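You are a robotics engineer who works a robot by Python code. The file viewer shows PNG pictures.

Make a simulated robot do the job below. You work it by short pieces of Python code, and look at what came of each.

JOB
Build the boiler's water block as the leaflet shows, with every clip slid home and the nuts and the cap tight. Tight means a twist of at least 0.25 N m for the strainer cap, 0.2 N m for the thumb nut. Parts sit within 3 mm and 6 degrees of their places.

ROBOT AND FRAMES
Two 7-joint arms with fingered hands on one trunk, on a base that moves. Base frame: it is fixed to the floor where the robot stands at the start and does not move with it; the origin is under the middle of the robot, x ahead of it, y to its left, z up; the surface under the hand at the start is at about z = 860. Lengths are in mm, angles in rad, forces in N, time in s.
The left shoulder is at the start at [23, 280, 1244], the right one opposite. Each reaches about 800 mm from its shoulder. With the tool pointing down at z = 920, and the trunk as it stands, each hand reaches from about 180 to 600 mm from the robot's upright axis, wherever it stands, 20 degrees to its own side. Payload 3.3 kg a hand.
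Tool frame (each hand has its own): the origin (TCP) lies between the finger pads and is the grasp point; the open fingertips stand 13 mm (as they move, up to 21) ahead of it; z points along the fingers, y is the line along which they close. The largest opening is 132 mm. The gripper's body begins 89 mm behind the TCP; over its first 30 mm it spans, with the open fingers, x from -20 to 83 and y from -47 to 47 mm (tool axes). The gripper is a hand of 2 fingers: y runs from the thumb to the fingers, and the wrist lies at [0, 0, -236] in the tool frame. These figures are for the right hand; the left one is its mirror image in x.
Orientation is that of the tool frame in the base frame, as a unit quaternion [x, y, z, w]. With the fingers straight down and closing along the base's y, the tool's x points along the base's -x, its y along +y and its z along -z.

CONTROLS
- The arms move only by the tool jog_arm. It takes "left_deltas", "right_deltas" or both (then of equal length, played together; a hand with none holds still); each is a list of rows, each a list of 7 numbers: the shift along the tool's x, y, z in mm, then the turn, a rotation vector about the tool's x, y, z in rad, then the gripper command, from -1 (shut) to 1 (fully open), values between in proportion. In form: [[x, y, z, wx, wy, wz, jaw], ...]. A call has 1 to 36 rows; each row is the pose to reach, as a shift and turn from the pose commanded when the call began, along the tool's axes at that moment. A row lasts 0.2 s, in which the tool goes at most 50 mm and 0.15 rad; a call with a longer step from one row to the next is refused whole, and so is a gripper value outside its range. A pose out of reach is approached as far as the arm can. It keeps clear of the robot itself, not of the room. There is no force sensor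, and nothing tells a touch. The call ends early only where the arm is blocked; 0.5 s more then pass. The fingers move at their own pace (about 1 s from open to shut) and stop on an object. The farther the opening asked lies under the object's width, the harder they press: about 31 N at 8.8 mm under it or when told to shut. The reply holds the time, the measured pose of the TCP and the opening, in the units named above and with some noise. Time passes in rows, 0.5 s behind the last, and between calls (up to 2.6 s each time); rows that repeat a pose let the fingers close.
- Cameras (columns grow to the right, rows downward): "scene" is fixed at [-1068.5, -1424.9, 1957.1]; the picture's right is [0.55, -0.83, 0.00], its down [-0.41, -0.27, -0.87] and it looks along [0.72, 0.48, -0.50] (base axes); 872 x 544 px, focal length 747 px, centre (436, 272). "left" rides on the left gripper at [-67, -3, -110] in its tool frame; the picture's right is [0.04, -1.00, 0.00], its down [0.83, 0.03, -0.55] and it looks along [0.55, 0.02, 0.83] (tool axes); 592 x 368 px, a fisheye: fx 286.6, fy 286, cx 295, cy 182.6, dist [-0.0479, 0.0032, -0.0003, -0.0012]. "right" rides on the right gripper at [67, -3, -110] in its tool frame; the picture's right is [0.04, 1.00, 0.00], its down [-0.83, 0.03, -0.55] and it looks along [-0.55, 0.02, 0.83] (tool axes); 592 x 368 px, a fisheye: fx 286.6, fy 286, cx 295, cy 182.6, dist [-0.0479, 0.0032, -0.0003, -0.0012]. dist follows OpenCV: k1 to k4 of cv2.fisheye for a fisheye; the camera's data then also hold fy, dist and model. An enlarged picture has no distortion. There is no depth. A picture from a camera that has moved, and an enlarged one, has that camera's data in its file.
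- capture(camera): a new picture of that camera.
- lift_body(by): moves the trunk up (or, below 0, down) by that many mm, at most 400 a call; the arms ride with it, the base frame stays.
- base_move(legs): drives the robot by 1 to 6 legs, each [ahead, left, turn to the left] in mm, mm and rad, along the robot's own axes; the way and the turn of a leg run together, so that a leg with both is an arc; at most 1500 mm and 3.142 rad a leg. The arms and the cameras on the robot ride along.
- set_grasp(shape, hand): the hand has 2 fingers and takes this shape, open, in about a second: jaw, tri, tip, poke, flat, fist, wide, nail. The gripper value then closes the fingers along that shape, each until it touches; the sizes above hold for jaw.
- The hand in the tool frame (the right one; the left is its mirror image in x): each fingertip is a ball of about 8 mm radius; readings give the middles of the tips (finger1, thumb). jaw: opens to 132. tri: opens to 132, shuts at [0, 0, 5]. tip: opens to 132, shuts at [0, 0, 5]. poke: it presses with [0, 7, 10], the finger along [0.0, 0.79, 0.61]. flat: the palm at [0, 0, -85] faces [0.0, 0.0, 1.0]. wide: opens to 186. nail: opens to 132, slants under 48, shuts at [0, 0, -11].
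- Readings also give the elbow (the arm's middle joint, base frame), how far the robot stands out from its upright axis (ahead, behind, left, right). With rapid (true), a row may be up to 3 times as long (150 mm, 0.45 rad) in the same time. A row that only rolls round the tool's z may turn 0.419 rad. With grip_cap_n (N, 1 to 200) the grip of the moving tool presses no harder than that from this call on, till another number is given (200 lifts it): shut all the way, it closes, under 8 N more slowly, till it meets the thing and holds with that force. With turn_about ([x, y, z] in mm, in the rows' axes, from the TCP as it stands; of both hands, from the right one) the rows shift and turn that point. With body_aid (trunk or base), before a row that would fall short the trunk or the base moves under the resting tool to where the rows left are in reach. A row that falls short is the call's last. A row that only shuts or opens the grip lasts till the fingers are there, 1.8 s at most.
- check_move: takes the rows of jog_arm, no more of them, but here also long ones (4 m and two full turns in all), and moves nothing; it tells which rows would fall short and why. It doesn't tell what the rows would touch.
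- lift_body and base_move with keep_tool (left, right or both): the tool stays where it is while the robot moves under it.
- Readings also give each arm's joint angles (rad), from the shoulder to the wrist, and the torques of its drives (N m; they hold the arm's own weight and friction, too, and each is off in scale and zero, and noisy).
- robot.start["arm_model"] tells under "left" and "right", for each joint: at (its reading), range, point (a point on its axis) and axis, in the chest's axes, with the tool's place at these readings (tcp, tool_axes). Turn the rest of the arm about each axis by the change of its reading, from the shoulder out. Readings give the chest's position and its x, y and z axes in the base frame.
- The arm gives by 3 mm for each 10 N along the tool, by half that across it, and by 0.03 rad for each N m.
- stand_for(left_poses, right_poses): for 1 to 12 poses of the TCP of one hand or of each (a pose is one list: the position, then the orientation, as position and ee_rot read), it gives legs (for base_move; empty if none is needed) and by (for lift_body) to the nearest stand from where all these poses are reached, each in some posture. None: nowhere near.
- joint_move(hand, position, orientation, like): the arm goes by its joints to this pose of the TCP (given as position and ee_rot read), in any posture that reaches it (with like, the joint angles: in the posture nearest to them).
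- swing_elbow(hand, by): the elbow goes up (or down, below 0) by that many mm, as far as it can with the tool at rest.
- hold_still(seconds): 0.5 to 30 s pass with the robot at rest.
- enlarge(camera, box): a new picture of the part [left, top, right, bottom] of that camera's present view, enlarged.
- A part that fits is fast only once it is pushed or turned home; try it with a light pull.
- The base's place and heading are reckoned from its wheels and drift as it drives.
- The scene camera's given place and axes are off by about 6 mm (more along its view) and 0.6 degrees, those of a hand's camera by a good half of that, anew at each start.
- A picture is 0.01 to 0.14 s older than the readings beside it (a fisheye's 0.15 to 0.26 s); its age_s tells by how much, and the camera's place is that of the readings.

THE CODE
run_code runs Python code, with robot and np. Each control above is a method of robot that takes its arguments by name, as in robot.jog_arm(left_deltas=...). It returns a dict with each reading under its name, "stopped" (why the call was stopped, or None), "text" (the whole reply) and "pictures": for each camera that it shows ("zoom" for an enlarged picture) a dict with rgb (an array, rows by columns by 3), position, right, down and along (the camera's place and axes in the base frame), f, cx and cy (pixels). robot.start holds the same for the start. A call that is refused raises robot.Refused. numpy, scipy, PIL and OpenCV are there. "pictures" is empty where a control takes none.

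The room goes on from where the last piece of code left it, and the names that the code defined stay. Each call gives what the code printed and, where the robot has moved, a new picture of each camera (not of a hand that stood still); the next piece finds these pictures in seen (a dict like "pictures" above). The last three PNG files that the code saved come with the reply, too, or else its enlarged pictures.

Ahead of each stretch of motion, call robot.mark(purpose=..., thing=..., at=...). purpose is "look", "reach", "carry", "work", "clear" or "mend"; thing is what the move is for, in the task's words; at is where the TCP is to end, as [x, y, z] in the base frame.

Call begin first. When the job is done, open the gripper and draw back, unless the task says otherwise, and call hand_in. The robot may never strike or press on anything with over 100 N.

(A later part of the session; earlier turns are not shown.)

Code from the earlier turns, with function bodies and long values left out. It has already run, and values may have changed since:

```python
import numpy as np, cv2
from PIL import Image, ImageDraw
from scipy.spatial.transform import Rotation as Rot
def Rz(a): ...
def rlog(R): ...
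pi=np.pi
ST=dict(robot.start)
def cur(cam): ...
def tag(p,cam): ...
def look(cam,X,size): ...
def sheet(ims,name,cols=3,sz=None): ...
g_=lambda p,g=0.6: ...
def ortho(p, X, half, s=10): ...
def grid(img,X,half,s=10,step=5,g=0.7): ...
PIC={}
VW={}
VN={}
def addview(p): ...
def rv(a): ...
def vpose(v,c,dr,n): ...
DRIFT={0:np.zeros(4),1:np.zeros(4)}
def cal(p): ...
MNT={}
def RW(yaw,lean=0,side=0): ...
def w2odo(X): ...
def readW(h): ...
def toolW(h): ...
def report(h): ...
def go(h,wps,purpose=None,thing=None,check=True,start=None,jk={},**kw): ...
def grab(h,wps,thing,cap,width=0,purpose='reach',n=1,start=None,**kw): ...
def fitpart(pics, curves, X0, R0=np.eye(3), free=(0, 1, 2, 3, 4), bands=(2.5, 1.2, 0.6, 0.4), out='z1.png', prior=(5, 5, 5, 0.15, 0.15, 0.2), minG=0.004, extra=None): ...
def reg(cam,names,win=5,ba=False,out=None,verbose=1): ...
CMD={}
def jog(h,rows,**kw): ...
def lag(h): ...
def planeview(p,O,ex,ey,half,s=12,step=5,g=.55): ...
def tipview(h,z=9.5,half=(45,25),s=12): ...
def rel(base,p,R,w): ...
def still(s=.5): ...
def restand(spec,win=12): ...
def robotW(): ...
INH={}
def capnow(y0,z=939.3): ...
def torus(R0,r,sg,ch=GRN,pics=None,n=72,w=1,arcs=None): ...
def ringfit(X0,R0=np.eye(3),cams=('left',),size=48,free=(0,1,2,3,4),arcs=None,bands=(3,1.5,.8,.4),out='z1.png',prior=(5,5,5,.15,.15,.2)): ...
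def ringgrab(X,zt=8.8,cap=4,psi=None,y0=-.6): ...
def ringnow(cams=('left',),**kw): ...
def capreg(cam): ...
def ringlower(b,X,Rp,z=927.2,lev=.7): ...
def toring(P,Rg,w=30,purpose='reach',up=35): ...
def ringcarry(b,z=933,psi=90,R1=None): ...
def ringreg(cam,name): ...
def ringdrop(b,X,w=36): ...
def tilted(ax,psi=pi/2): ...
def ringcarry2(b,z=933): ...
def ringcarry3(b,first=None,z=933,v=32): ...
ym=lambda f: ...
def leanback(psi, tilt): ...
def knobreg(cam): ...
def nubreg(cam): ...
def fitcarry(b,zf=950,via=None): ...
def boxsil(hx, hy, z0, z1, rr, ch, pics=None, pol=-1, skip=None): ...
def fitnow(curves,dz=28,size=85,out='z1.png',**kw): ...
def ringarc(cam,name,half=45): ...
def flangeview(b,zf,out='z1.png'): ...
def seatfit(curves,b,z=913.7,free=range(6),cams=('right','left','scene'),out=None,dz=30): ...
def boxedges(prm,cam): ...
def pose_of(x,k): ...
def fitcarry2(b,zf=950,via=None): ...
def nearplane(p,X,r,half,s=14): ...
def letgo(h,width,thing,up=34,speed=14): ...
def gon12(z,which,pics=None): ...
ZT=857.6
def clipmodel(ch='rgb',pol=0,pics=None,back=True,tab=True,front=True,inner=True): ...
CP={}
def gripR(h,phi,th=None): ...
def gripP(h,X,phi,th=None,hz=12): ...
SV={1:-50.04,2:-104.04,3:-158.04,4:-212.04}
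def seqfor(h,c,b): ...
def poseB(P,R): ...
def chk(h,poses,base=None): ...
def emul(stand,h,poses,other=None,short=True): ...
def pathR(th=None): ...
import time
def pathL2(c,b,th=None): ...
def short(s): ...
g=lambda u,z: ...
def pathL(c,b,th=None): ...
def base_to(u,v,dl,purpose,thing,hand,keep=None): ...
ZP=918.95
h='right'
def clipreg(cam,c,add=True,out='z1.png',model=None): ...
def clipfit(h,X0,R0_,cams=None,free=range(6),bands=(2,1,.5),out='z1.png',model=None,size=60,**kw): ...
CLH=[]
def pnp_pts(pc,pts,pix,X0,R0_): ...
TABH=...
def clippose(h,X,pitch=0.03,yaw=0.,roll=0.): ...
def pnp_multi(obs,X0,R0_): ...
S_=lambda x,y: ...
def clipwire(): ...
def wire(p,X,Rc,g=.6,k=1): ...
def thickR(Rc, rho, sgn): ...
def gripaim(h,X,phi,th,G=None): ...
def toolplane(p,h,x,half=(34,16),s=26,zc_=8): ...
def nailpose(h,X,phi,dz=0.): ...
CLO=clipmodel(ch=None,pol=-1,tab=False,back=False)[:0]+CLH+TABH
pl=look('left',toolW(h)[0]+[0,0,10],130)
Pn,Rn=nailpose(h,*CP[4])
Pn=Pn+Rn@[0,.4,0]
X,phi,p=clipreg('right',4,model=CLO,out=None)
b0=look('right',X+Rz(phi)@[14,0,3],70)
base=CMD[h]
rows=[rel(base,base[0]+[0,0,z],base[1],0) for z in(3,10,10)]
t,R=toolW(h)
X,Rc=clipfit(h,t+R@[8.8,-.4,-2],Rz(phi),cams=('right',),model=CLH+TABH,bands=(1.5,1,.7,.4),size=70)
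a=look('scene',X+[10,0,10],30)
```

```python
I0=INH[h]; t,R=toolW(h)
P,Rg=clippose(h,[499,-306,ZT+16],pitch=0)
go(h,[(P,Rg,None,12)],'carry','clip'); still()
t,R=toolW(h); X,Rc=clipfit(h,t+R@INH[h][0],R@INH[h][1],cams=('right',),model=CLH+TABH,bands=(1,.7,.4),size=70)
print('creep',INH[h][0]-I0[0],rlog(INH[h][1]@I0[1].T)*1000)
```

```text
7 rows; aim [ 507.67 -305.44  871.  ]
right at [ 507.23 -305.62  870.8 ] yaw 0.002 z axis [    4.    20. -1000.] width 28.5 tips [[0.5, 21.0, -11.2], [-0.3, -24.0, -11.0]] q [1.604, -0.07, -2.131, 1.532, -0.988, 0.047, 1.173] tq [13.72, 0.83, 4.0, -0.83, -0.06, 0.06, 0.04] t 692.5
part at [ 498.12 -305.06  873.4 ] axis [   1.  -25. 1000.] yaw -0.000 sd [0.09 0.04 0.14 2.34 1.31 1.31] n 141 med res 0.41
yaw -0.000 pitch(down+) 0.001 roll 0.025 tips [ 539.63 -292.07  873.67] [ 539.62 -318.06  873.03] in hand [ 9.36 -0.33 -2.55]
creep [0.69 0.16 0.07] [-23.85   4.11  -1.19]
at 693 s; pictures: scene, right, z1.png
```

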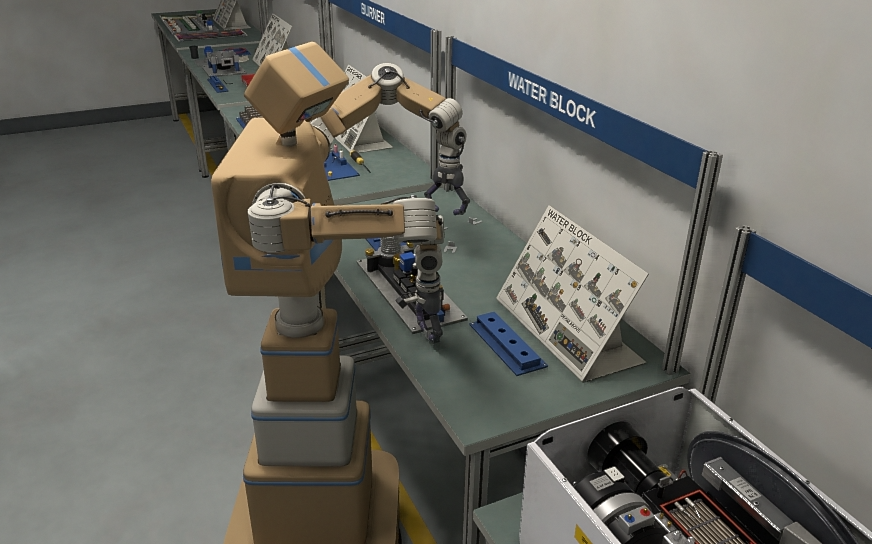

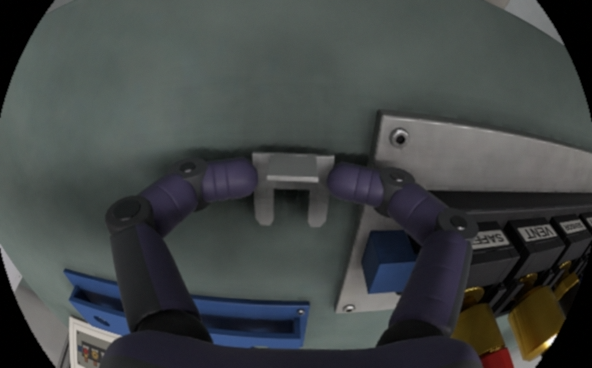

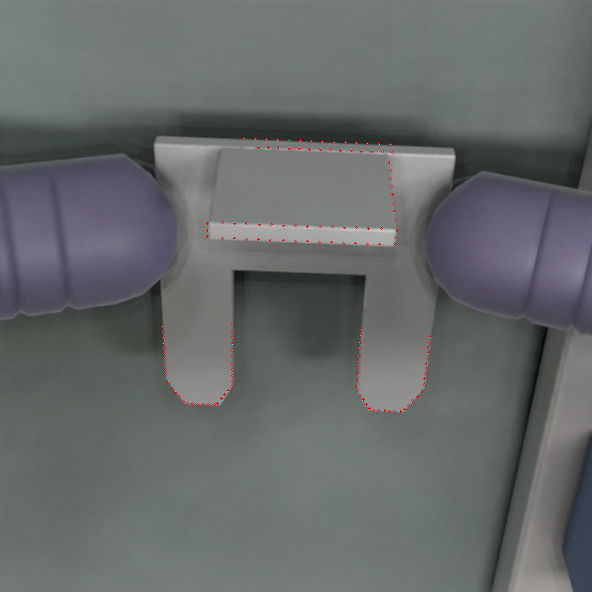

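```python
def toolC(h):
    p=tag(cur(h),h); k=addview(p); v=VW[k]; pos,R=vpose(v,np.zeros(6),DRIFT[v['stand']],VN[k]); Rt=R@MNT[h][1].T; return pos-Rt@MNT[h][0],Rt
def clipnow(h,model=None,bands=(1,.7,.4),out='z1.png',cams=None,**kw):
    t,R=toolC(h); X0=t+R@INH[h][0]; R0_=R@INH[h][1]; I0=INH[h]
    pics=[look(c,X0+R0_@[18,0,3],70 if c!='scene' else 40) for c in (cams or (h,))]
    X,Rc=fitpart(pics,model or CLH+TABH,X0,R0_,free=range(6),bands=bands,out=out,**kw); INH[h]=(R.T@(X-t),R.T@Rc)
    print('yaw %.3f pitch(down+) %.3f roll %.3f'%tuple(Rot.from_matrix(Rc).as_euler('ZYX')),'tips',X+Rc@[41.5,13,0],X+Rc@[41.5,-13,0],'\nin hand',INH[h][0],'change',INH[h][0]-I0[0],(rlog(INH[h][1]@I0[1].T)*1000).round(0)); return X,Rc
X,Rc=clipnow(h,out=None); tv0=tipview(h,z=-2.5,half=(30,14),s=25)
still(1.0); report(h); X,Rc=clipnow(h,out=None)
sheet([tv0,tipview(h,z=-2.5,half=(30,14),s=25)],'z1.png',1)
```

```text
part at [ 498.22 -305.1   873.2 ] axis [   1.  -25. 1000.] yaw 0.001 sd [0.1  0.04 0.14 2.34 1.34 1.35] n 141 med res 0.41
yaw 0.001 pitch(down+) 0.001 roll 0.025 tips [ 539.72 -292.08  873.49] [ 539.73 -318.07  872.85] 
in hand [ 9.33 -1.45 -2.27] change [-0.03 -1.13  0.28] [-0. -1. -1.]
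right at [ 507.37 -305.65  870.8 ] yaw 0.002 z axis [    4.    20. -1000.] width 28.5 tips [[0.5, 21.0, -11.2], [-0.3, -24.0, -11.0]] q [1.604, -0.07, -2.131, 1.531, -0.99, 0.047, 1.175] tq [13.75, 0.3, 3.86, -0.61, 0.03, -0.03, 0.01] t 694.0
part at [ 498.15 -305.06  873.35] axis [   1.  -25. 1000.] yaw -0.001 sd [0.09 0.04 0.14 2.33 1.32 1.29] n 141 med res 0.40
yaw -0.001 pitch(down+) 0.001 roll 0.025 tips [ 539.66 -292.09  873.64] [ 539.64 -318.09  872.99] 
in hand [ 9.41 -1.4  -2.42] change [ 0.07  0.05 -0.15] [-0.  0.  1.]
at 694 s; pictures: scene, z1.png
```

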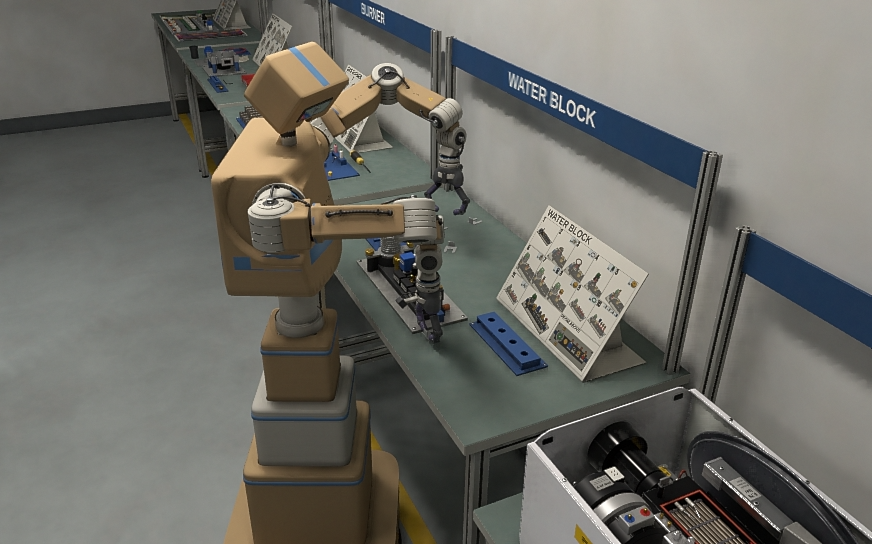

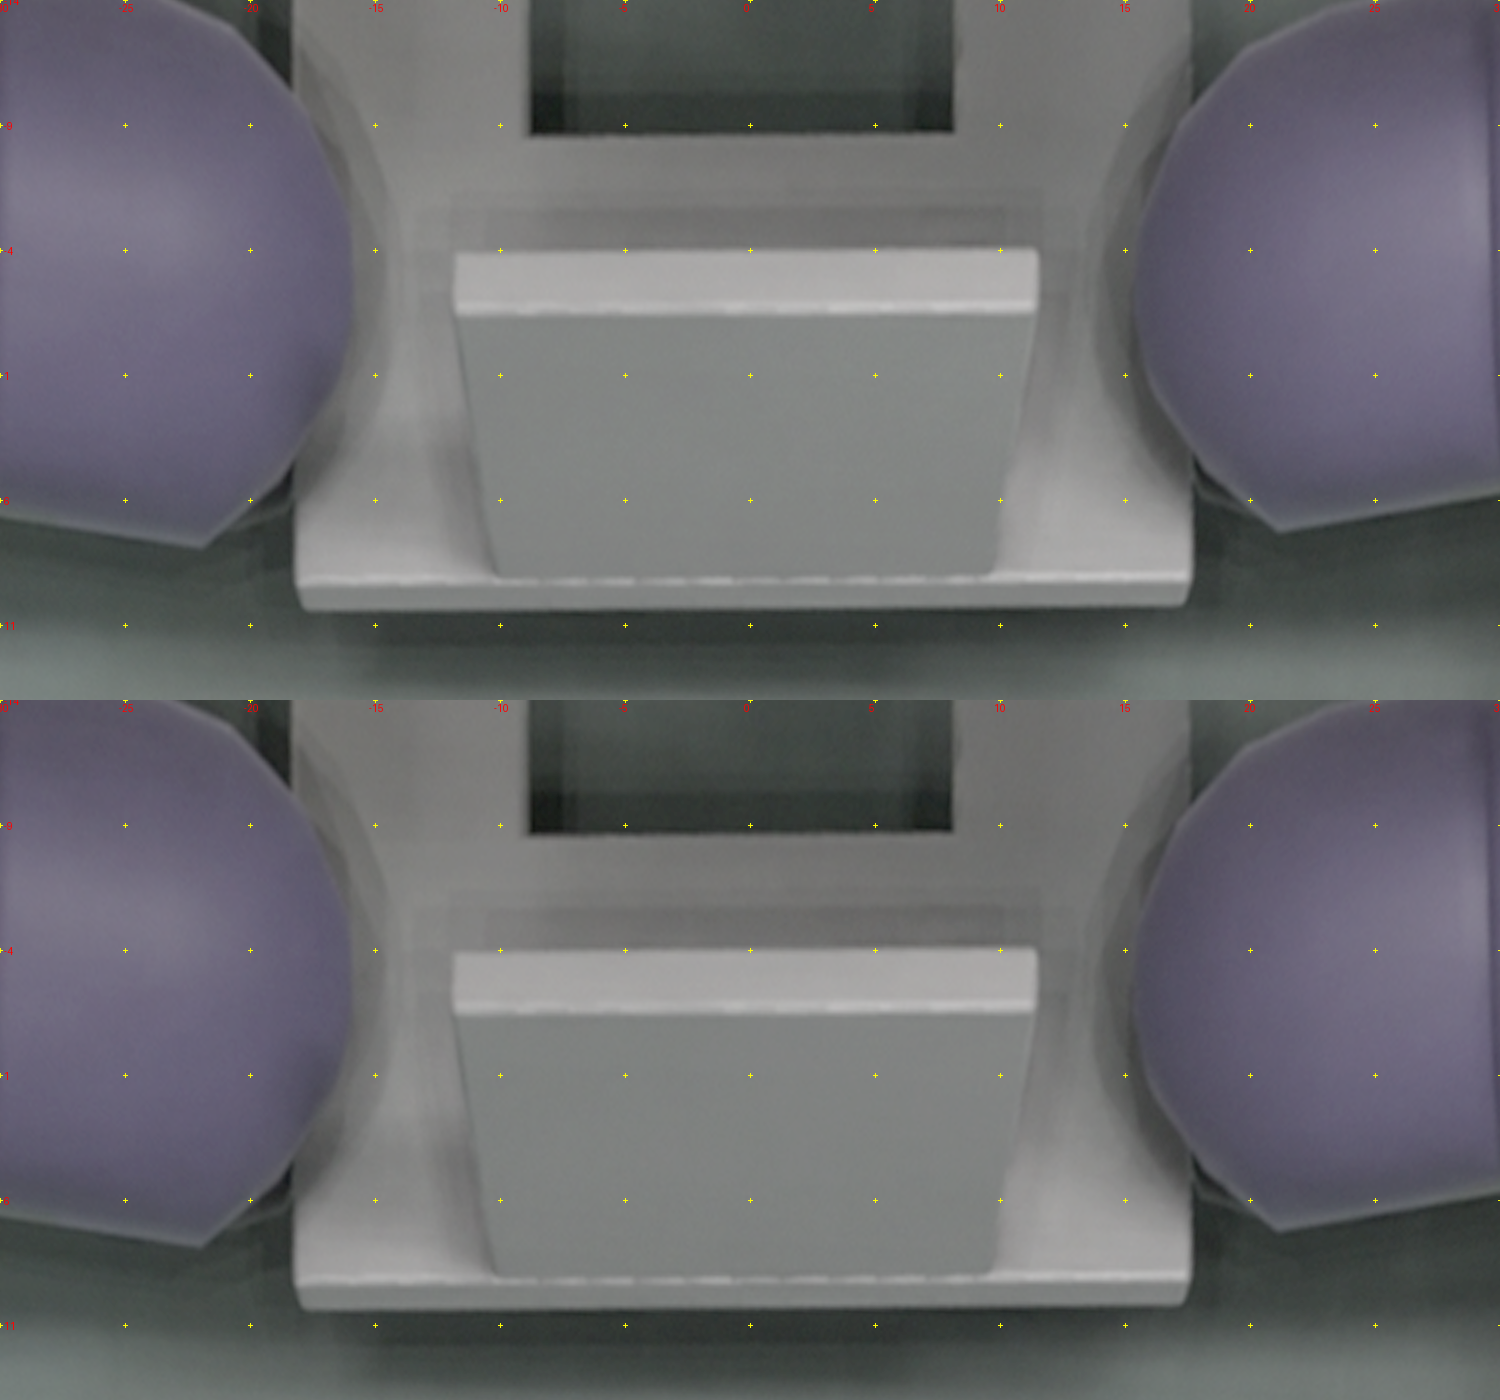

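```python
P,Rg=clippose(h,[499,SV[4],ZP+6],pitch=.02); t,R=toolW(h)
go(h,[([P[0],-296,P[2]+8],Rg,None,22),(P+[0,-12,6],None,None,24),(P,None,None,10)],'carry','clip',blend=[22,6]); still()
reg('right',['sNR','sFR'])
X,Rc=clipnow(h)
sheet([g_(cal(look('right',[535,-212,920],70)),.5),look('scene',[530,-212,925],40)],'z2.png',2)
```

```text
9 rows; aim [ 508.37 -210.63  922.37]
right at [ 507.58 -215.37  922.9 ] yaw 0.000 z axis [  -20.    -4. -1000.] width 28.5 tips [[0.5, 21.0, -11.2], [-0.3, -24.0, -11.0]] q [1.562, -0.295, -1.833, 1.363, -1.323, 0.047, 1.234] tq [12.54, -0.18, 4.18, -0.64, 0.05, 0.03, -0.01] t 696.6
sNR [0.05 0.81] r2.41 q0.00  | sFR [0.16 0.8 ] r2.34 q0.00  | 
pnp right [ 0.02 -0.71 -0.06 -0.61  0.35 -0.08] {'sNR': 0.1, 'sFR': 0.0}
toolW [ 509.26 -214.21  921.9 ] z [  -17.    -4. -1000.] read [ 507.67 -215.32  922.9 ]
part at [ 499.96 -215.59  924.53] axis [  24.   -3. 1000.] yaw -0.002 sd [0.09 0.04 0.14 2.36 1.26 1.47] n 140 med res 0.47
yaw -0.002 pitch(down+) 0.024 roll 0.003 tips [ 541.47 -202.67  923.56] [ 541.42 -228.66  923.48] 
in hand [ 9.35 -1.38 -2.47] change [-0.06  0.02 -0.05] [-1.  3.  1.]
at 697 s; pictures: scene, right, z1.png, z2.png
```

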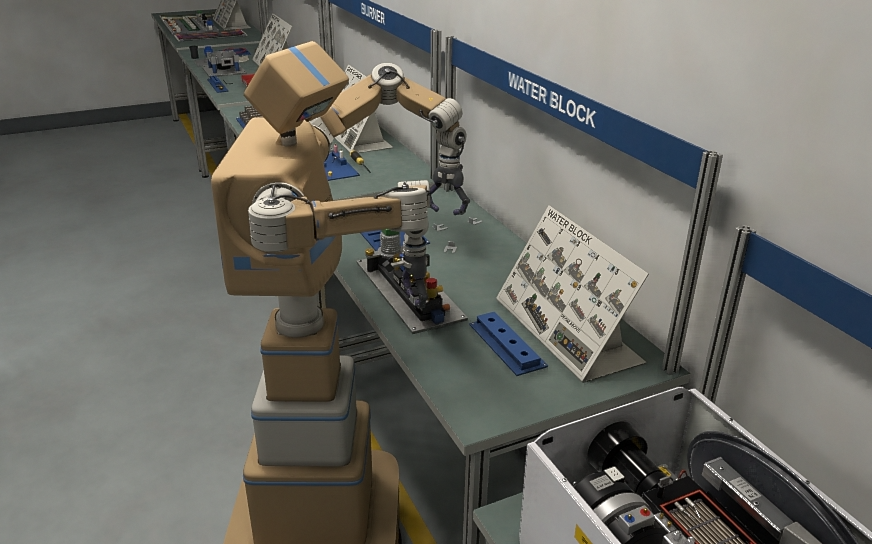

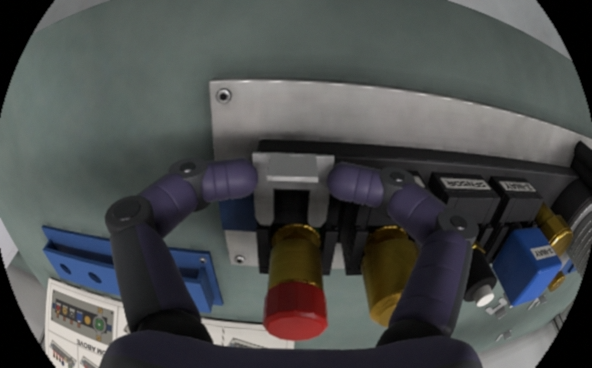

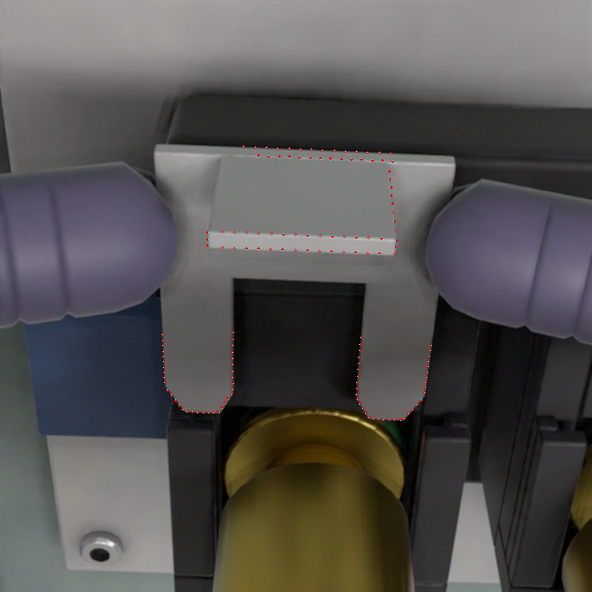

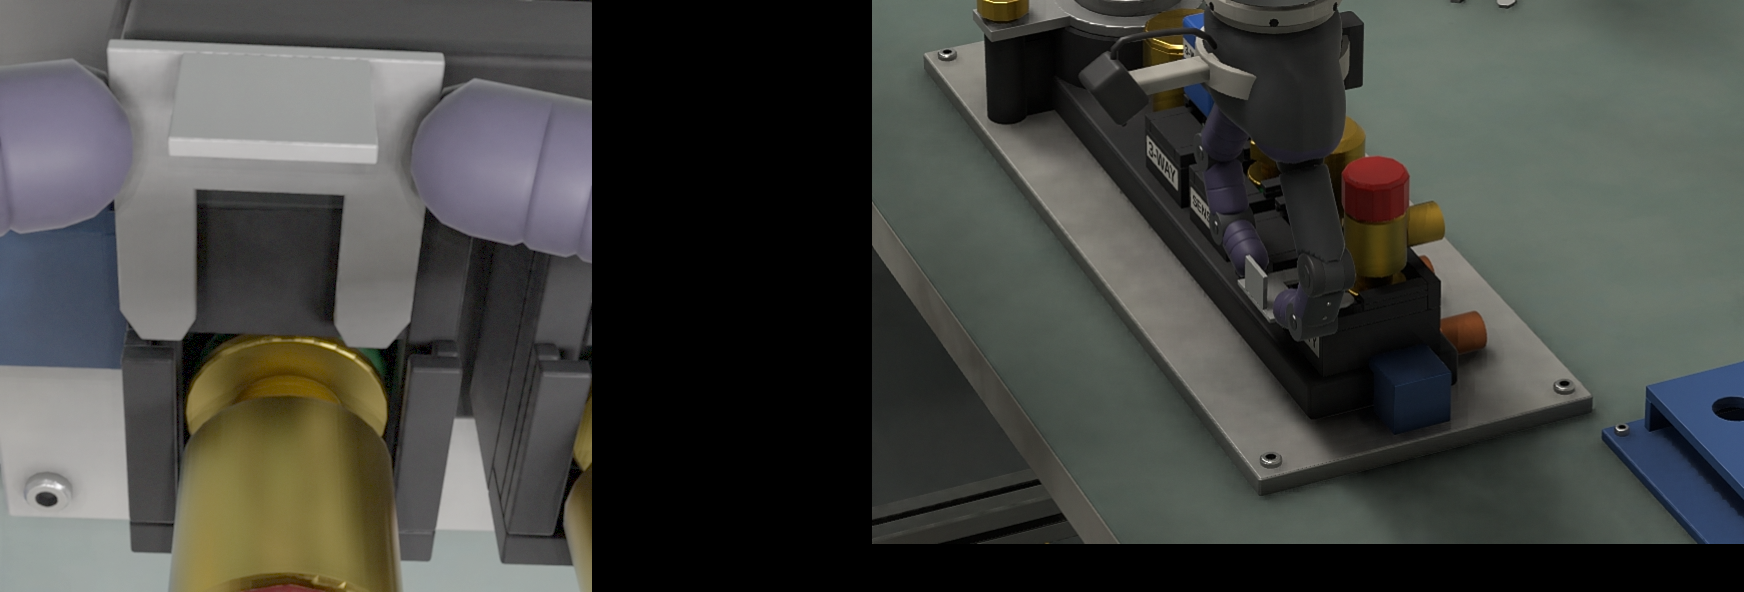

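```python
def slotview(h,b,z=923.2,u=548,out=None):
    p=look(h,[u,SV[b],z],64); c=[u,SV[b],z]; im=grid(ortho(cal(p),c,26,s=14),c,26,s=14,step=2,g=.45); d=ImageDraw.Draw(im); n=(im.width-1)/2
    for v in(-21.7,-15.3,15.3,21.7): x=n-v*14; d.line([x,n-(576-u)*14,x,n-(545.3-u)*14],fill=(255,0,0))
    for v0,v1 in((-21.7,-15.3),(15.3,21.7)): d.line([n-v0*14,n-(545.3-u)*14,n-v1*14,n-(545.3-u)*14],fill=(255,0,0))
    return im
slotview(h,4).save('z1.png')
```

```text
at 697 s; pictures: z1.png
```

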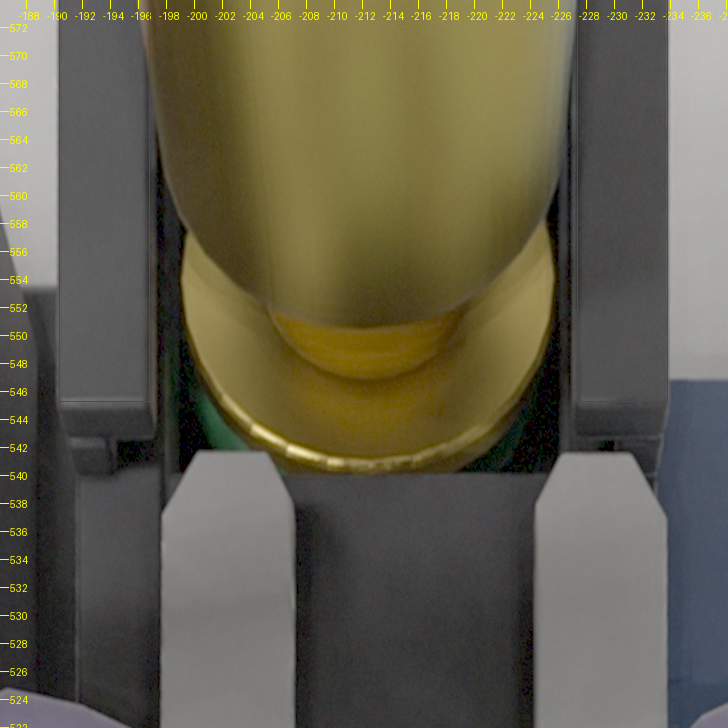

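```python
t,R=toolW(h); d=np.array([501,SV[4],920.25])-X
go(h,[(t+d*[.5,1,.4],None,None,3),(t+d,None,None,2)],'carry','clip',blend=1); still()
reg('right',['sNR','sFR']); X,Rc=clipnow(h,out=None)
sheet([slotview(h,4,z=919,u=540),slotview(h,4)],'z1.png',2)
```

```text
CHECK: right hand would fall short: row 3, 4 (row 3: the arm would meet the robot's body; short by 4.0 mm and 0.0 rad; the last pose is in reach with the trunk moved by -50.0 mm; with body_aid the robot looks for a place from which the rows are in reach)
right fingertips at the last pose, as now bent (base frame): [[330.0, -429.0, 929.0], [306.0, -467.0, 929.0]]
Traceback (most recent call last):
  File "code268", line 2, in <module>
    go(h,[(t+d*[.5,1,.4],None,None,3),(t+d,None,None,2)],'carry','clip',blend=1); still()
    ~~^^^^^^^^^^^^^^^^^^^^^^^^^^^^^^^^^^^^^^^^^^^^^^^^^^^^^^^^^^^^^^^^^^^^^^^^^^
  File "code26", line 53, in go
    if not okcheck(c): print('CHECK:',c['text']); raise RuntimeError('check')
                                                  ^^^^^^^^^^^^^^^^^^^^^^^^^^^
RuntimeError: check
at 697 s; pictures: scene
```

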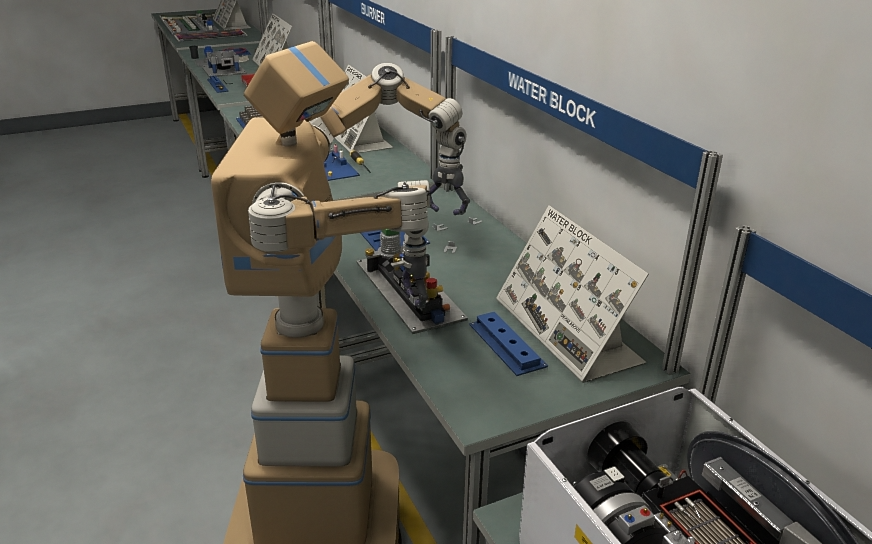

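```python
def emul1(stand,h,poses):
    u0,v0,d0,_=robotW(); u,v,dl=stand[:3]; dz=stand[3] if len(stand)>3 else 0; Q=Rz(d0-dl)
    T=lambda p,R:(Q@(np.array(p,float)-[u,v,0])+[u0,v0,-dz],Q@R)
    base=readW(h); rows=[rel(base,*T(p,R),30) for p,R in poses]
    tx=robot.check_move(**{h+'_deltas':rows})['text']; l=[x for x in tx.split('\n') if 'fall short' in x]
    return 'OK' if not l else short(' '.join(l))
u0,v0,d0,_=robotW(); print(robotW(),ST['right_elbow'])
R0v=RW(0)
pr=lambda m:[(np.array([u,-210.6+m,z]),R0v) for u,z in((508,922),(510,917),(519,917),(495,919),(500,926),(530,926),(510,950))]
for dz in(0,-20,-35,-50,-70): print(dz,[emul1((u0,v0,d0,dz),'right',pr(m)) for m in(0,6,12,20)])
def pathL3(c,b):
    X,phi=CP[c]; P,R=nailpose('left',X,phi); g=lambda u,z:(np.array([u,SV[b],z]),RW(pi))
    pre=[] if c==1 else [(np.array([700,100,1020]),RW(pi-1.2)),(np.array([720,150,1000]),RW(pi-.2))]
    return pre+[(P+[0,0,40],R),(P,R),(P+[0,0,50],R),(np.array([650,SV[b]+10,1000]),RW(pi+phi*.3)),g(530,992),g(508,ZP+50),g(508,ZP),g(519,ZP),g(495,ZP+5),g(530,ZP+8),g(510,ZP+75)]
for dz in(0,-50):
    print(dz,[short(emul((u0,v0,d0,dz),'left',pathL3(c,b))) for c,b in((1,3),(2,2),(2,1),(3,1))])
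```

```text
(np.float64(218.11746598589147), np.float64(-106.37403432433733), np.float64(-0.43403586648599624), 47.299999999999955) [145.7, -540.7, 1280.3]
0 ['2,3,6/body/3.0', '1,2,3,6,7/body/11.0', '1,2,3,4,5,6,7/body/17.0', '1,2,3,4,5,6,7/body/25.0']
-20 ['3,6/body/9.0', '1,2,3,6/body/20.0', '1,2,3,4,5,6,7/body/25.0', '1,2,3,4,5,6,7/body/32.0']
-35 ['3,6/body/9.0', '1,2,3,6/body/12.0', '1,2,3,4,5,6,7/body/36.0', '1,2,3,4,5,6,7/body/41.0']
-50 ['6/body/10.0', '2,3,6,7/body/6.0', '1,2,3,5,6,7/body/34.0', '1,2,3,4,5,6,7/body/53.0']
-70 ['6/body/10.0', '2,3,6,7/body/4.0', '1,2,3,6,7/body/46.0', '1,2,3,4,5,6,7/body/71.0']
0 ['OK', 'OK', 'OK', '3,4,5,6/joint 3/91.0']
-50 ['OK', 'OK', 'OK', '3,4,5,6/joint 3/92.0']
at 697 s; pictures: scene
```

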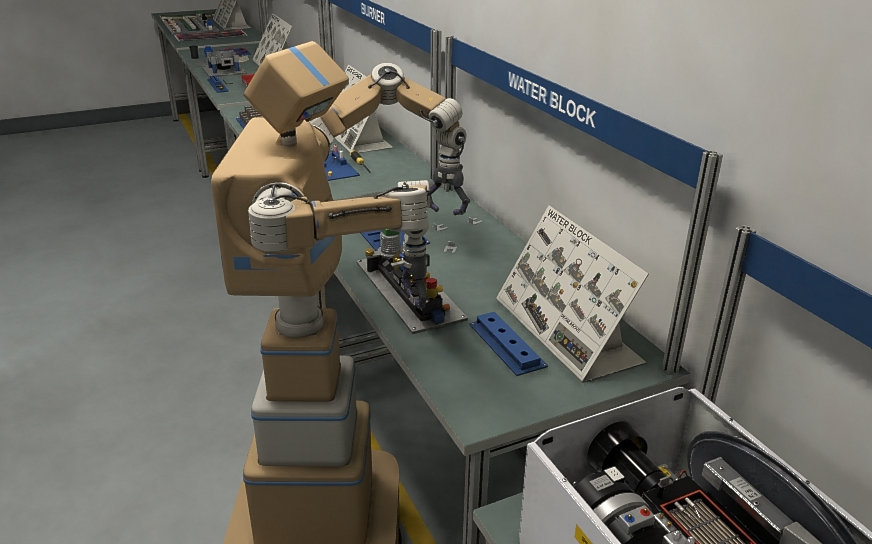

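```python
def pathL3(c,b):
    X,phi=CP[c]; P,R=nailpose('left',X,phi); g=lambda u,z:(np.array([u,SV[b],z]),RW(pi))
    pre=[] if c==1 else [(np.array([700,100,1020]),RW(pi-1.2)),(np.array([720,150,1000]),RW(pi-.2))]
    return pre+[(P+[0,0,30],R),(P,R),(P+[0,0,30],R),(np.array([650,SV[b]+10,995]),RW(pi+phi*.3)),g(530,990),g(508,ZP+50),g(508,ZP),g(519,ZP),g(495,ZP+5),g(530,ZP+8),g(510,ZP+70)]
t0=time.time()
for st in [(265,-25,-.42),(265,-45,-.38),(255,-30,-.45),(270,-50,-.45),(270,-20,-.5),(260,-10,-.5),(270,-40,-.33),(250,-50,-.40)]:
    print(st,emul1(st,'right',pr(4)),[short(emul(st,'left',pathL3(c,b))) for c,b in((1,3),(2,2),(3,1))])
print(time.time()-t0)
```

```text
(265, -25, -0.42) OK ['9/body/12.0', 'OK', '3,4,5/joint 3/32.0']
(265, -45, -0.38) OK ['OK', 'OK', '3,4,5,6/joint 3/45.0']
(255, -30, -0.45) OK ['OK', 'OK', '3,4,5/joint 3/35.0']
(270, -50, -0.45) OK ['OK', 'OK', '3,4,5/joint 3/20.0']
(270, -20, -0.5) OK ['OK', 'OK', '3,4,5/joint 3/3.0']
(260, -10, -0.5) OK ['OK', 'OK', '3,4,5/joint 3/13.0']
(270, -40, -0.33) OK ['6,7,8,9,10,11/body/31.0', 'OK', '3,4,5,6/joint 3/54.0']
(250, -50, -0.4) OK ['OK', 'OK', '3,4,5,6/joint 3/57.0']
15.28946042060852
at 697 s; pictures: scene
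```

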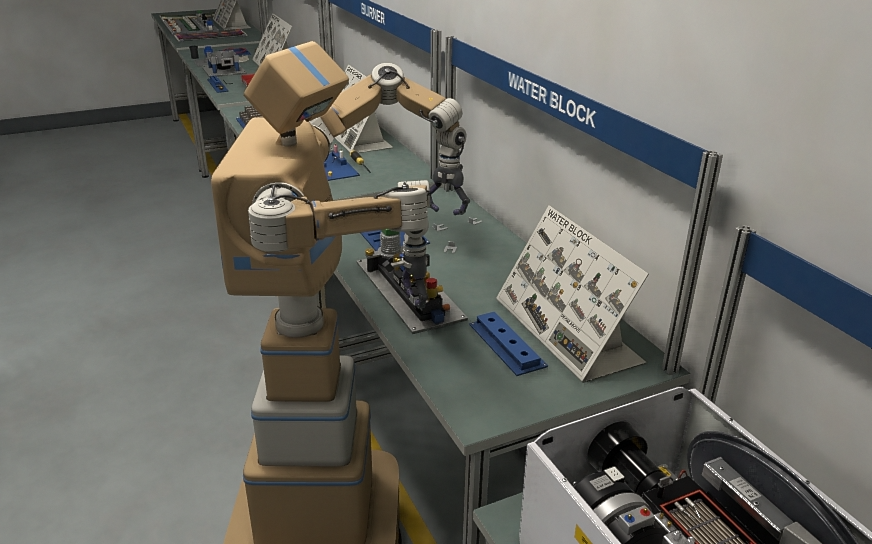

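```python
u0,v0,d0,_=robotW(); ps=look('scene',[u0,v0,760],900)
ex=Rz(d0)@[1,0,0]; ey=Rz(d0)@[0,1,0]
O=np.array([u0,v0,760.])-ey*100
im=planeview(ps,O,ex,[0,0,1],(260,360),s=1.5,step=20); d=ImageDraw.Draw(im); d.line([390,0,390,1080],fill=(255,0,0)); im.save('z1.png'); print(O@ex, O@ex+0)
for st in [(270,-30,-.56,0),(265,-25,-.6,0),(260,-20,-.6,-40),(255,-20,-.55,-60),(265,-35,-.55,-40)]:
    print(st,emul1(st,'right',pr(4)),[short(emul(st,'left',pathL3(c,b))) for c,b in((1,3),(2,2),(3,1))])
```

```text
242.6268200885079 242.6268200885079
(270, -30, -0.56, 0) OK ['OK', 'OK', 'OK']
(265, -25, -0.6, 0) OK ['OK', 'OK', 'OK']
(260, -20, -0.6, -40) OK ['OK', 'OK', 'OK']
(255, -20, -0.55, -60) OK ['OK', 'OK', '3,4,5/joint 3/4.0']
(265, -35, -0.55, -40) OK ['OK', 'OK', 'OK']
at 697 s; pictures: scene, z1.png
```

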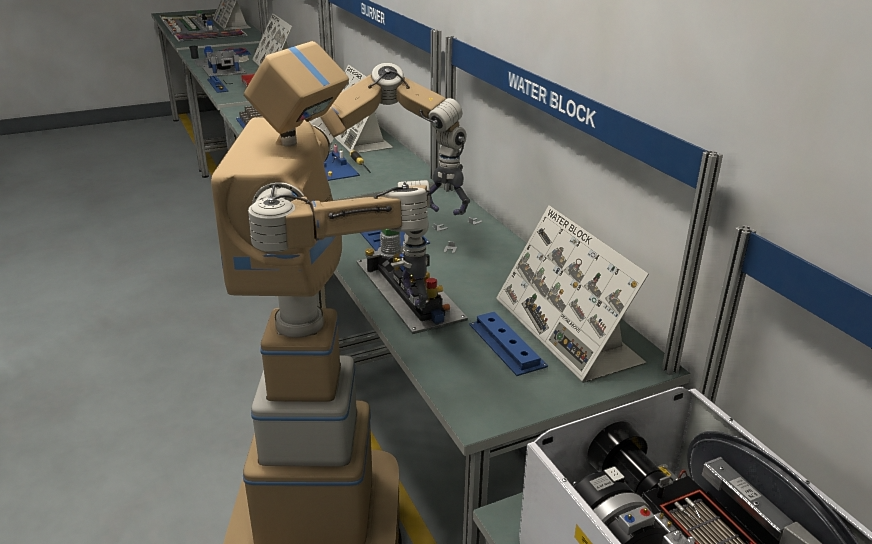

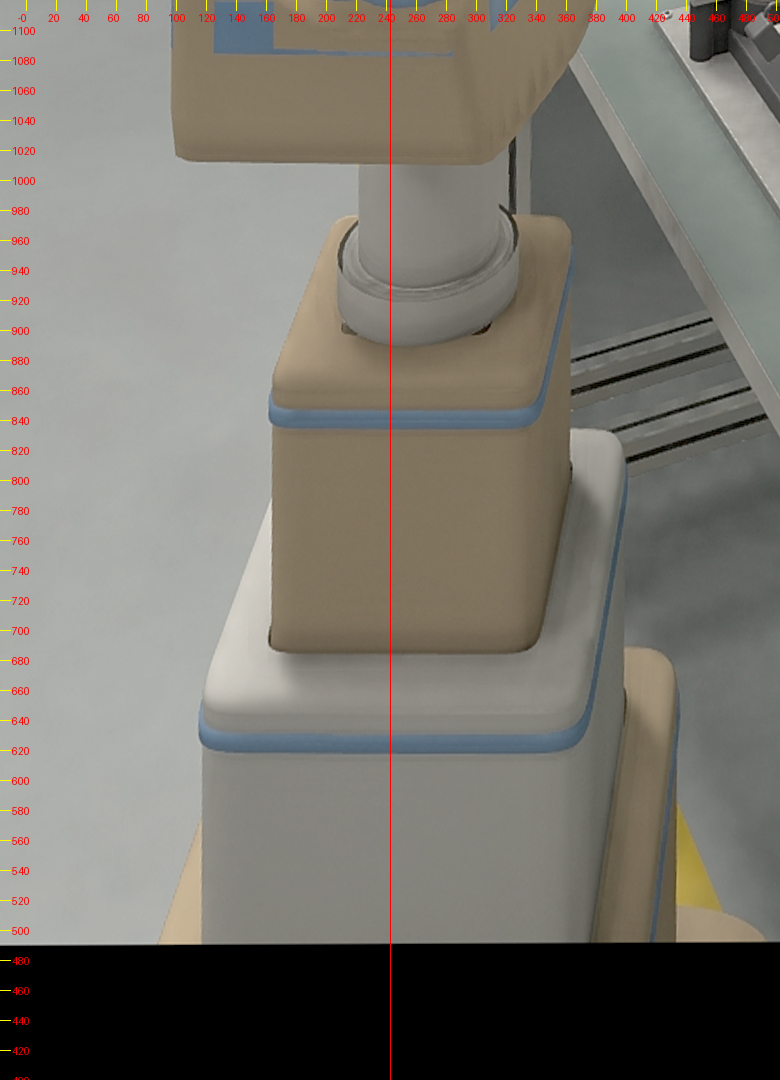

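```python
for st in [(266,-28,-.58),(260,-34,-.565),(272,-22,-.595),(272,-34,-.595),(260,-22,-.565)]:
    print(st,emul1(st,'right',pr(4)),[short(emul(st,'left',pathL3(c,b))) for c,b in((1,3),(2,2),(3,1))])
```

```text
(266, -28, -0.58) OK ['OK', 'OK', 'OK']
(260, -34, -0.565) OK ['OK', 'OK', 'OK']
(272, -22, -0.595) OK ['OK', 'OK', 'OK']
(272, -34, -0.595) OK ['OK', 'OK', 'OK']
(260, -22, -0.565) OK ['OK', 'OK', 'OK']
at 697 s; pictures: scene
```

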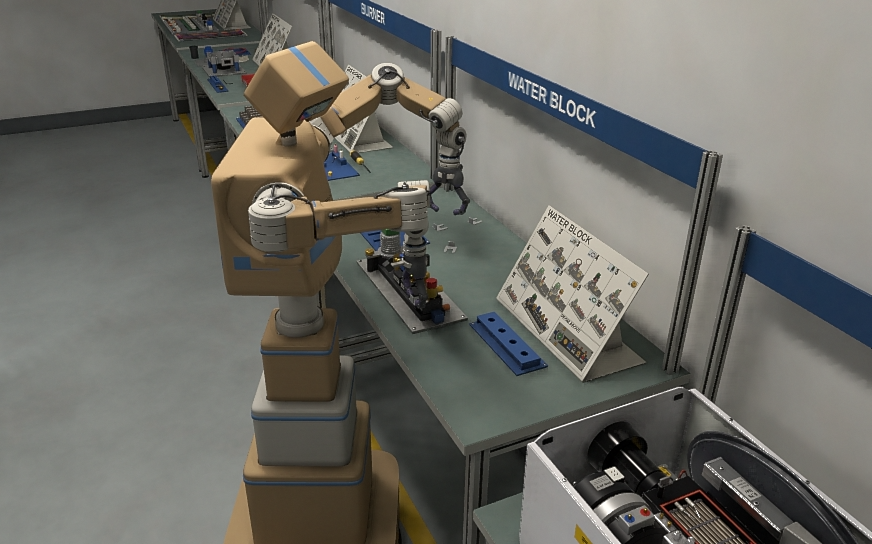

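```python
t,R=toolW(h)
go(h,[(t+[-12,-2,8],None,None,8)],'carry','clip')
base_to(266,-28,-.58,'carry','clip','right',keep='both')
restand({'left':['sFL','tS2','sFR'],'right':['sNR','sFR']}); print(robotW())
X,Rc=clipnow(h,out='z2.png')
```

```text
3 rows; aim [ 497.26 -216.21  929.9 ]
right at [ 496.52 -217.05  930.8 ] yaw 0.000 z axis [  -15.    -5. -1000.] width 28.5 tips [[0.5, 21.0, -11.2], [-0.3, -24.0, -11.0]] q [1.62, -0.281, -1.888, 1.473, -1.253, 0.084, 1.326] tq [12.32, -0.07, 4.54, -0.88, 0.03, -0.09, -0.01] t 698.2
stopped None
leg [ 3.72 91.89 -0.15] robot at [265.75 -24.61   0.  ] heading -0.5750358664859962 chest 1296.3
left at [ 736.94   70.83 1017.2 ] yaw 0.716 z axis [ -89.  -77. -993.] width 47.6 tips [[-0.2, 30.4, -10.7], [-0.3, -31.9, -10.6]] q [2.124, 0.925, -2.246, 2.012, -1.152, 0.278, -0.817] tq [10.06, -4.43, 6.34, -1.5, 0.14, 0.02, -0.02] t 701.2
right at [ 493.96 -215.84  930.5 ] yaw 0.006 z axis [  -16.    -9. -1000.] width 28.5 tips [[0.5, 21.0, -11.2], [-0.3, -24.0, -11.0]] q [1.639, -0.126, -1.899, 1.7, -1.244, 0.024, 1.232] tq [12.71, 0.76, 4.36, -0.28, -0.03, -0.01, 0.05] t 701.2
left sFL [0.01 0.58] r2.37 q0.00  | left tS2 [0.36 0.41] r1.67 q0.00  | left sFR [-0.98  0.84] r2.17 q0.04  | right sNR [-1.92 -0.1 ] r2.40 q0.00  | right sFR [-1.92 -0.37] r2.34 q0.04  | 
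drift [-0.35 -3.08 26.14  0.  ] rms 0.29
pnp left [-0.45 -0.28 -0.47 -1.55  0.29 -0.21] {'sFL': 0.3, 'tS2': 0.3, 'sFR': 0.1}
pnp right [ 0.27  0.56 -0.05  0.54 -0.27 -1.7 ] {'sNR': 0.1, 'sFR': 0.0}
(np.float64(266.5847939741033), np.float64(-25.89675655914866), np.float64(-0.5713378570032006), 53.299999999999955)
part at [ 487.47 -216.34  933.35] axis [  26.    3. 1000.] yaw 0.007 sd [0.09 0.04 0.15 2.32 1.33 1.32] n 142 med res 0.51
yaw 0.007 pitch(down+) 0.026 roll -0.002 tips [ 528.86 -203.04  932.25] [ 529.05 -229.04  932.31] 
in hand [ 9.3  -1.44 -2.43] change [-0.04 -0.05  0.05] [-0.  2. -2.]
at 701 s; pictures: scene, right, z1.png, z2.png
```

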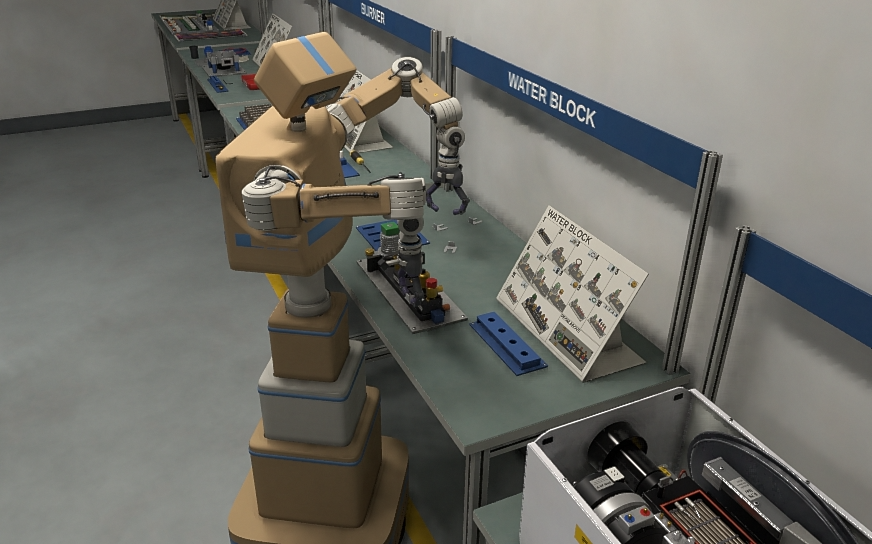

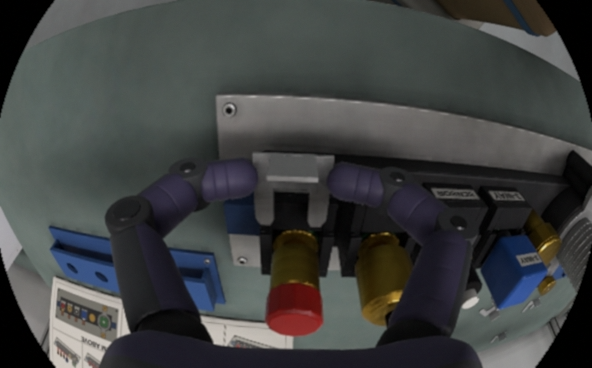

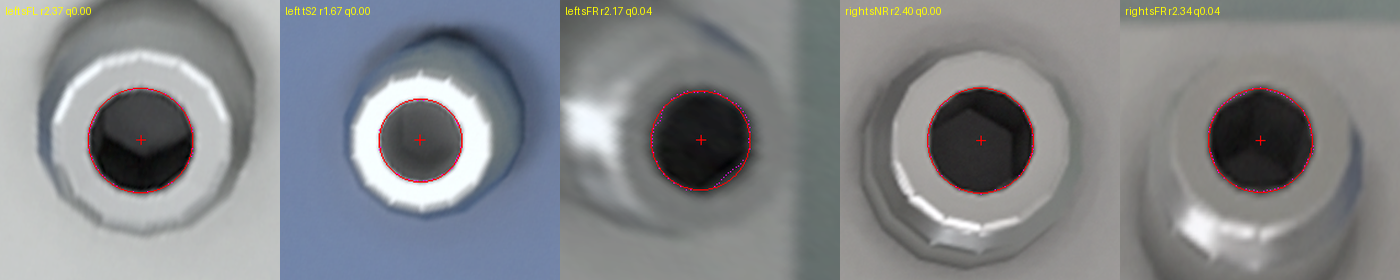

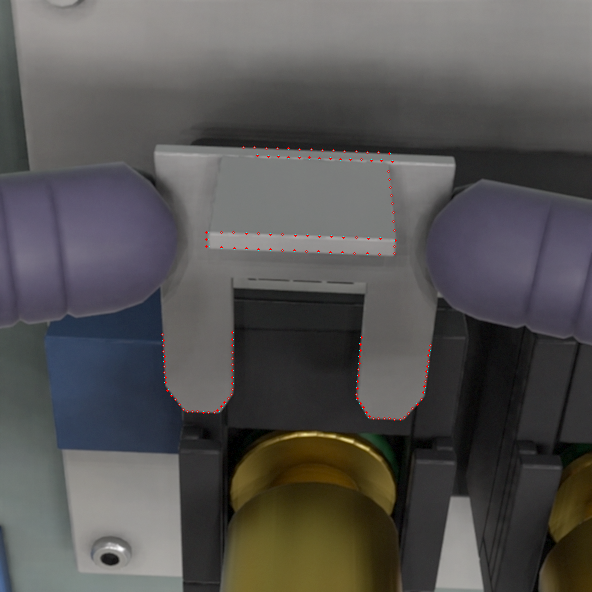

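```python
P,Rg=clippose(h,[500,SV[4],921.4],pitch=.02)
go(h,[(P+[-2,0,2.5],Rg,None,7),(P,None,None,3)],'carry','clip',blend=2); still()
reg('right',['sNR','sFR']); X,Rc=clipnow(h,out=None)
sheet([slotview(h,4,z=919,u=540),slotview(h,4)],'z1.png',2)
```

```text
5 rows; aim [ 509.27 -210.61  918.87]
right at [ 509.06 -210.91  918.8 ] yaw 0.002 z axis [   -9.    -5. -1000.] width 28.5 tips [[0.5, 21.0, -11.2], [-0.3, -24.0, -11.0]] q [1.611, -0.155, -1.922, 1.614, -1.22, 0.017, 1.192] tq [12.44, 0.08, 4.35, -0.24, 0.01, -0.06, 0.02] t 702.5
sNR [-0.22 -0.59] r2.42 q0.00  | sFR [ 0.6  -0.33] r2.35 q0.04  | 
pnp right [ 0.64  0.37 -0.66  0.59  0.78 -1.98] {'sNR': 0.1, 'sFR': 0.1}
toolW [ 509.28 -210.7   919.08] z [   -7.    -5. -1000.] read [ 508.95 -210.74  918.8 ]
part at [ 499.95 -212.13  921.65] axis [  17.   -2. 1000.] yaw -0.001 sd [0.1  0.04 0.15 2.34 1.33 1.3 ] n 141 med res 0.47
yaw -0.001 pitch(down+) 0.017 roll 0.002 tips [ 541.45 -199.15  920.99] [ 541.44 -225.15  920.94] 
in hand [ 9.35 -1.44 -2.5 ] change [ 0.05 -0.   -0.08] [0. 0. 0.]
at 703 s; pictures: scene, right, z1.png
```

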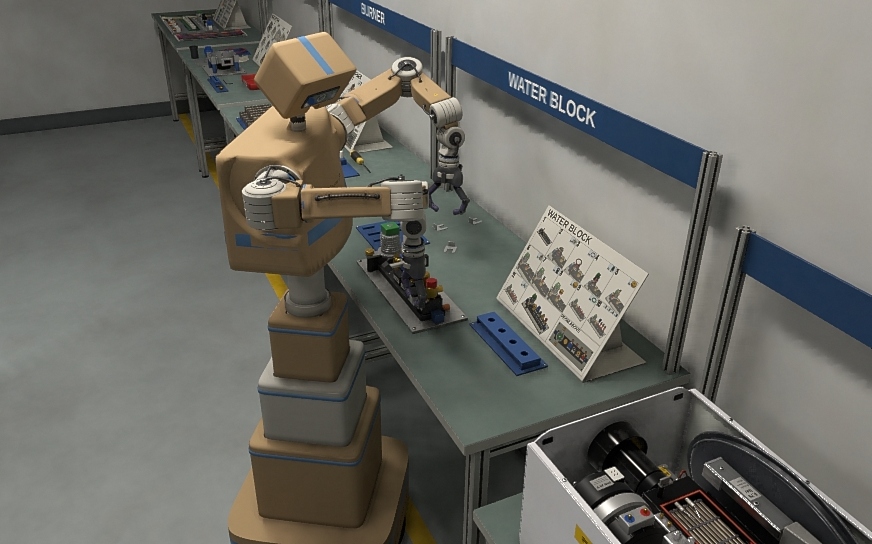

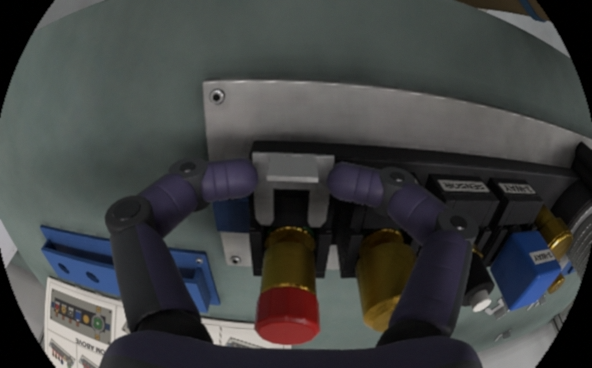

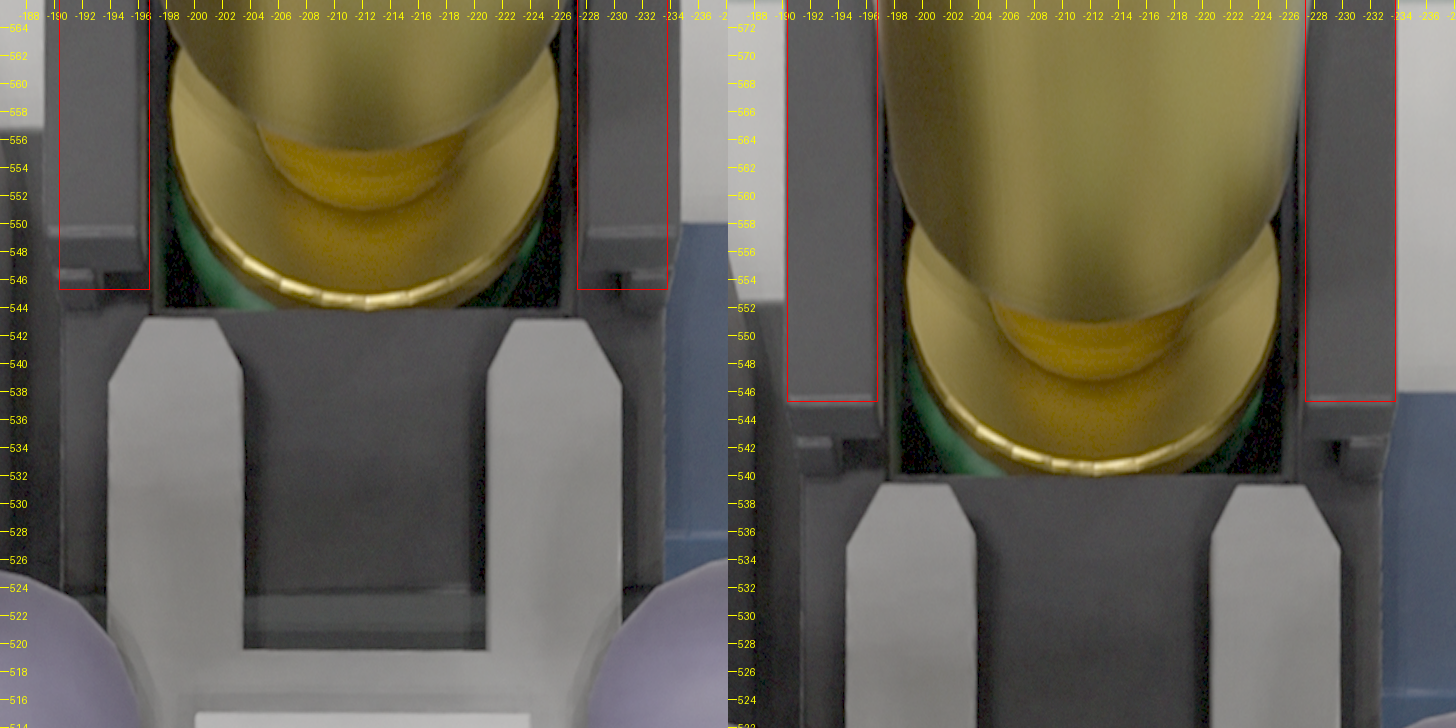

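```python
t,R=toolW(h)
go(h,[(t+[1.5,.1,-1.7],None,None,1.5)],'carry','clip'); still()
reg('right',['sNR','sFR']); X,Rc=clipnow(h,out=None)
sheet([slotview(h,4,z=919,u=540),look('scene',[535,-212,920],30)],'z1.png',2)
```

```text
3 rows; aim [ 510.78 -210.6   917.38]
right at [ 509.95 -210.09  918.  ] yaw 0.002 z axis [   -6.    -8. -1000.] width 28.5 tips [[0.5, 21.0, -11.2], [-0.3, -24.0, -11.0]] q [1.607, -0.161, -1.925, 1.606, -1.218, 0.016, 1.187] tq [12.26, -0.05, 4.34, -0.59, 0.05, -0.11, 0.01] t 704.0
sNR [ 1.18 -1.08] r2.42 q0.00  | sFR [ 1.56 -0.74] r2.35 q0.04  | 
pnp right [-0.86  0.94 -0.24  0.91  0.66 -2.46] {'sNR': 0.1, 'sFR': 0.0}
toolW [ 510.69 -210.44  917.46] z [   -7.    -5. -1000.] read [ 509.87 -210.14  918.  ]
part at [ 501.3  -211.83  920.02] axis [   7.   -2. 1000.] yaw -0.001 sd [0.09 0.04 0.14 2.34 1.32 1.27] n 141 med res 0.38
yaw -0.001 pitch(down+) 0.007 roll 0.002 tips [ 542.81 -198.88  919.74] [ 542.78 -224.88  919.7 ] 
in hand [ 9.41 -1.4  -2.49] change [0.06 0.04 0.02] [  1. -10.   1.]
at 704 s; pictures: scene, z1.png
```

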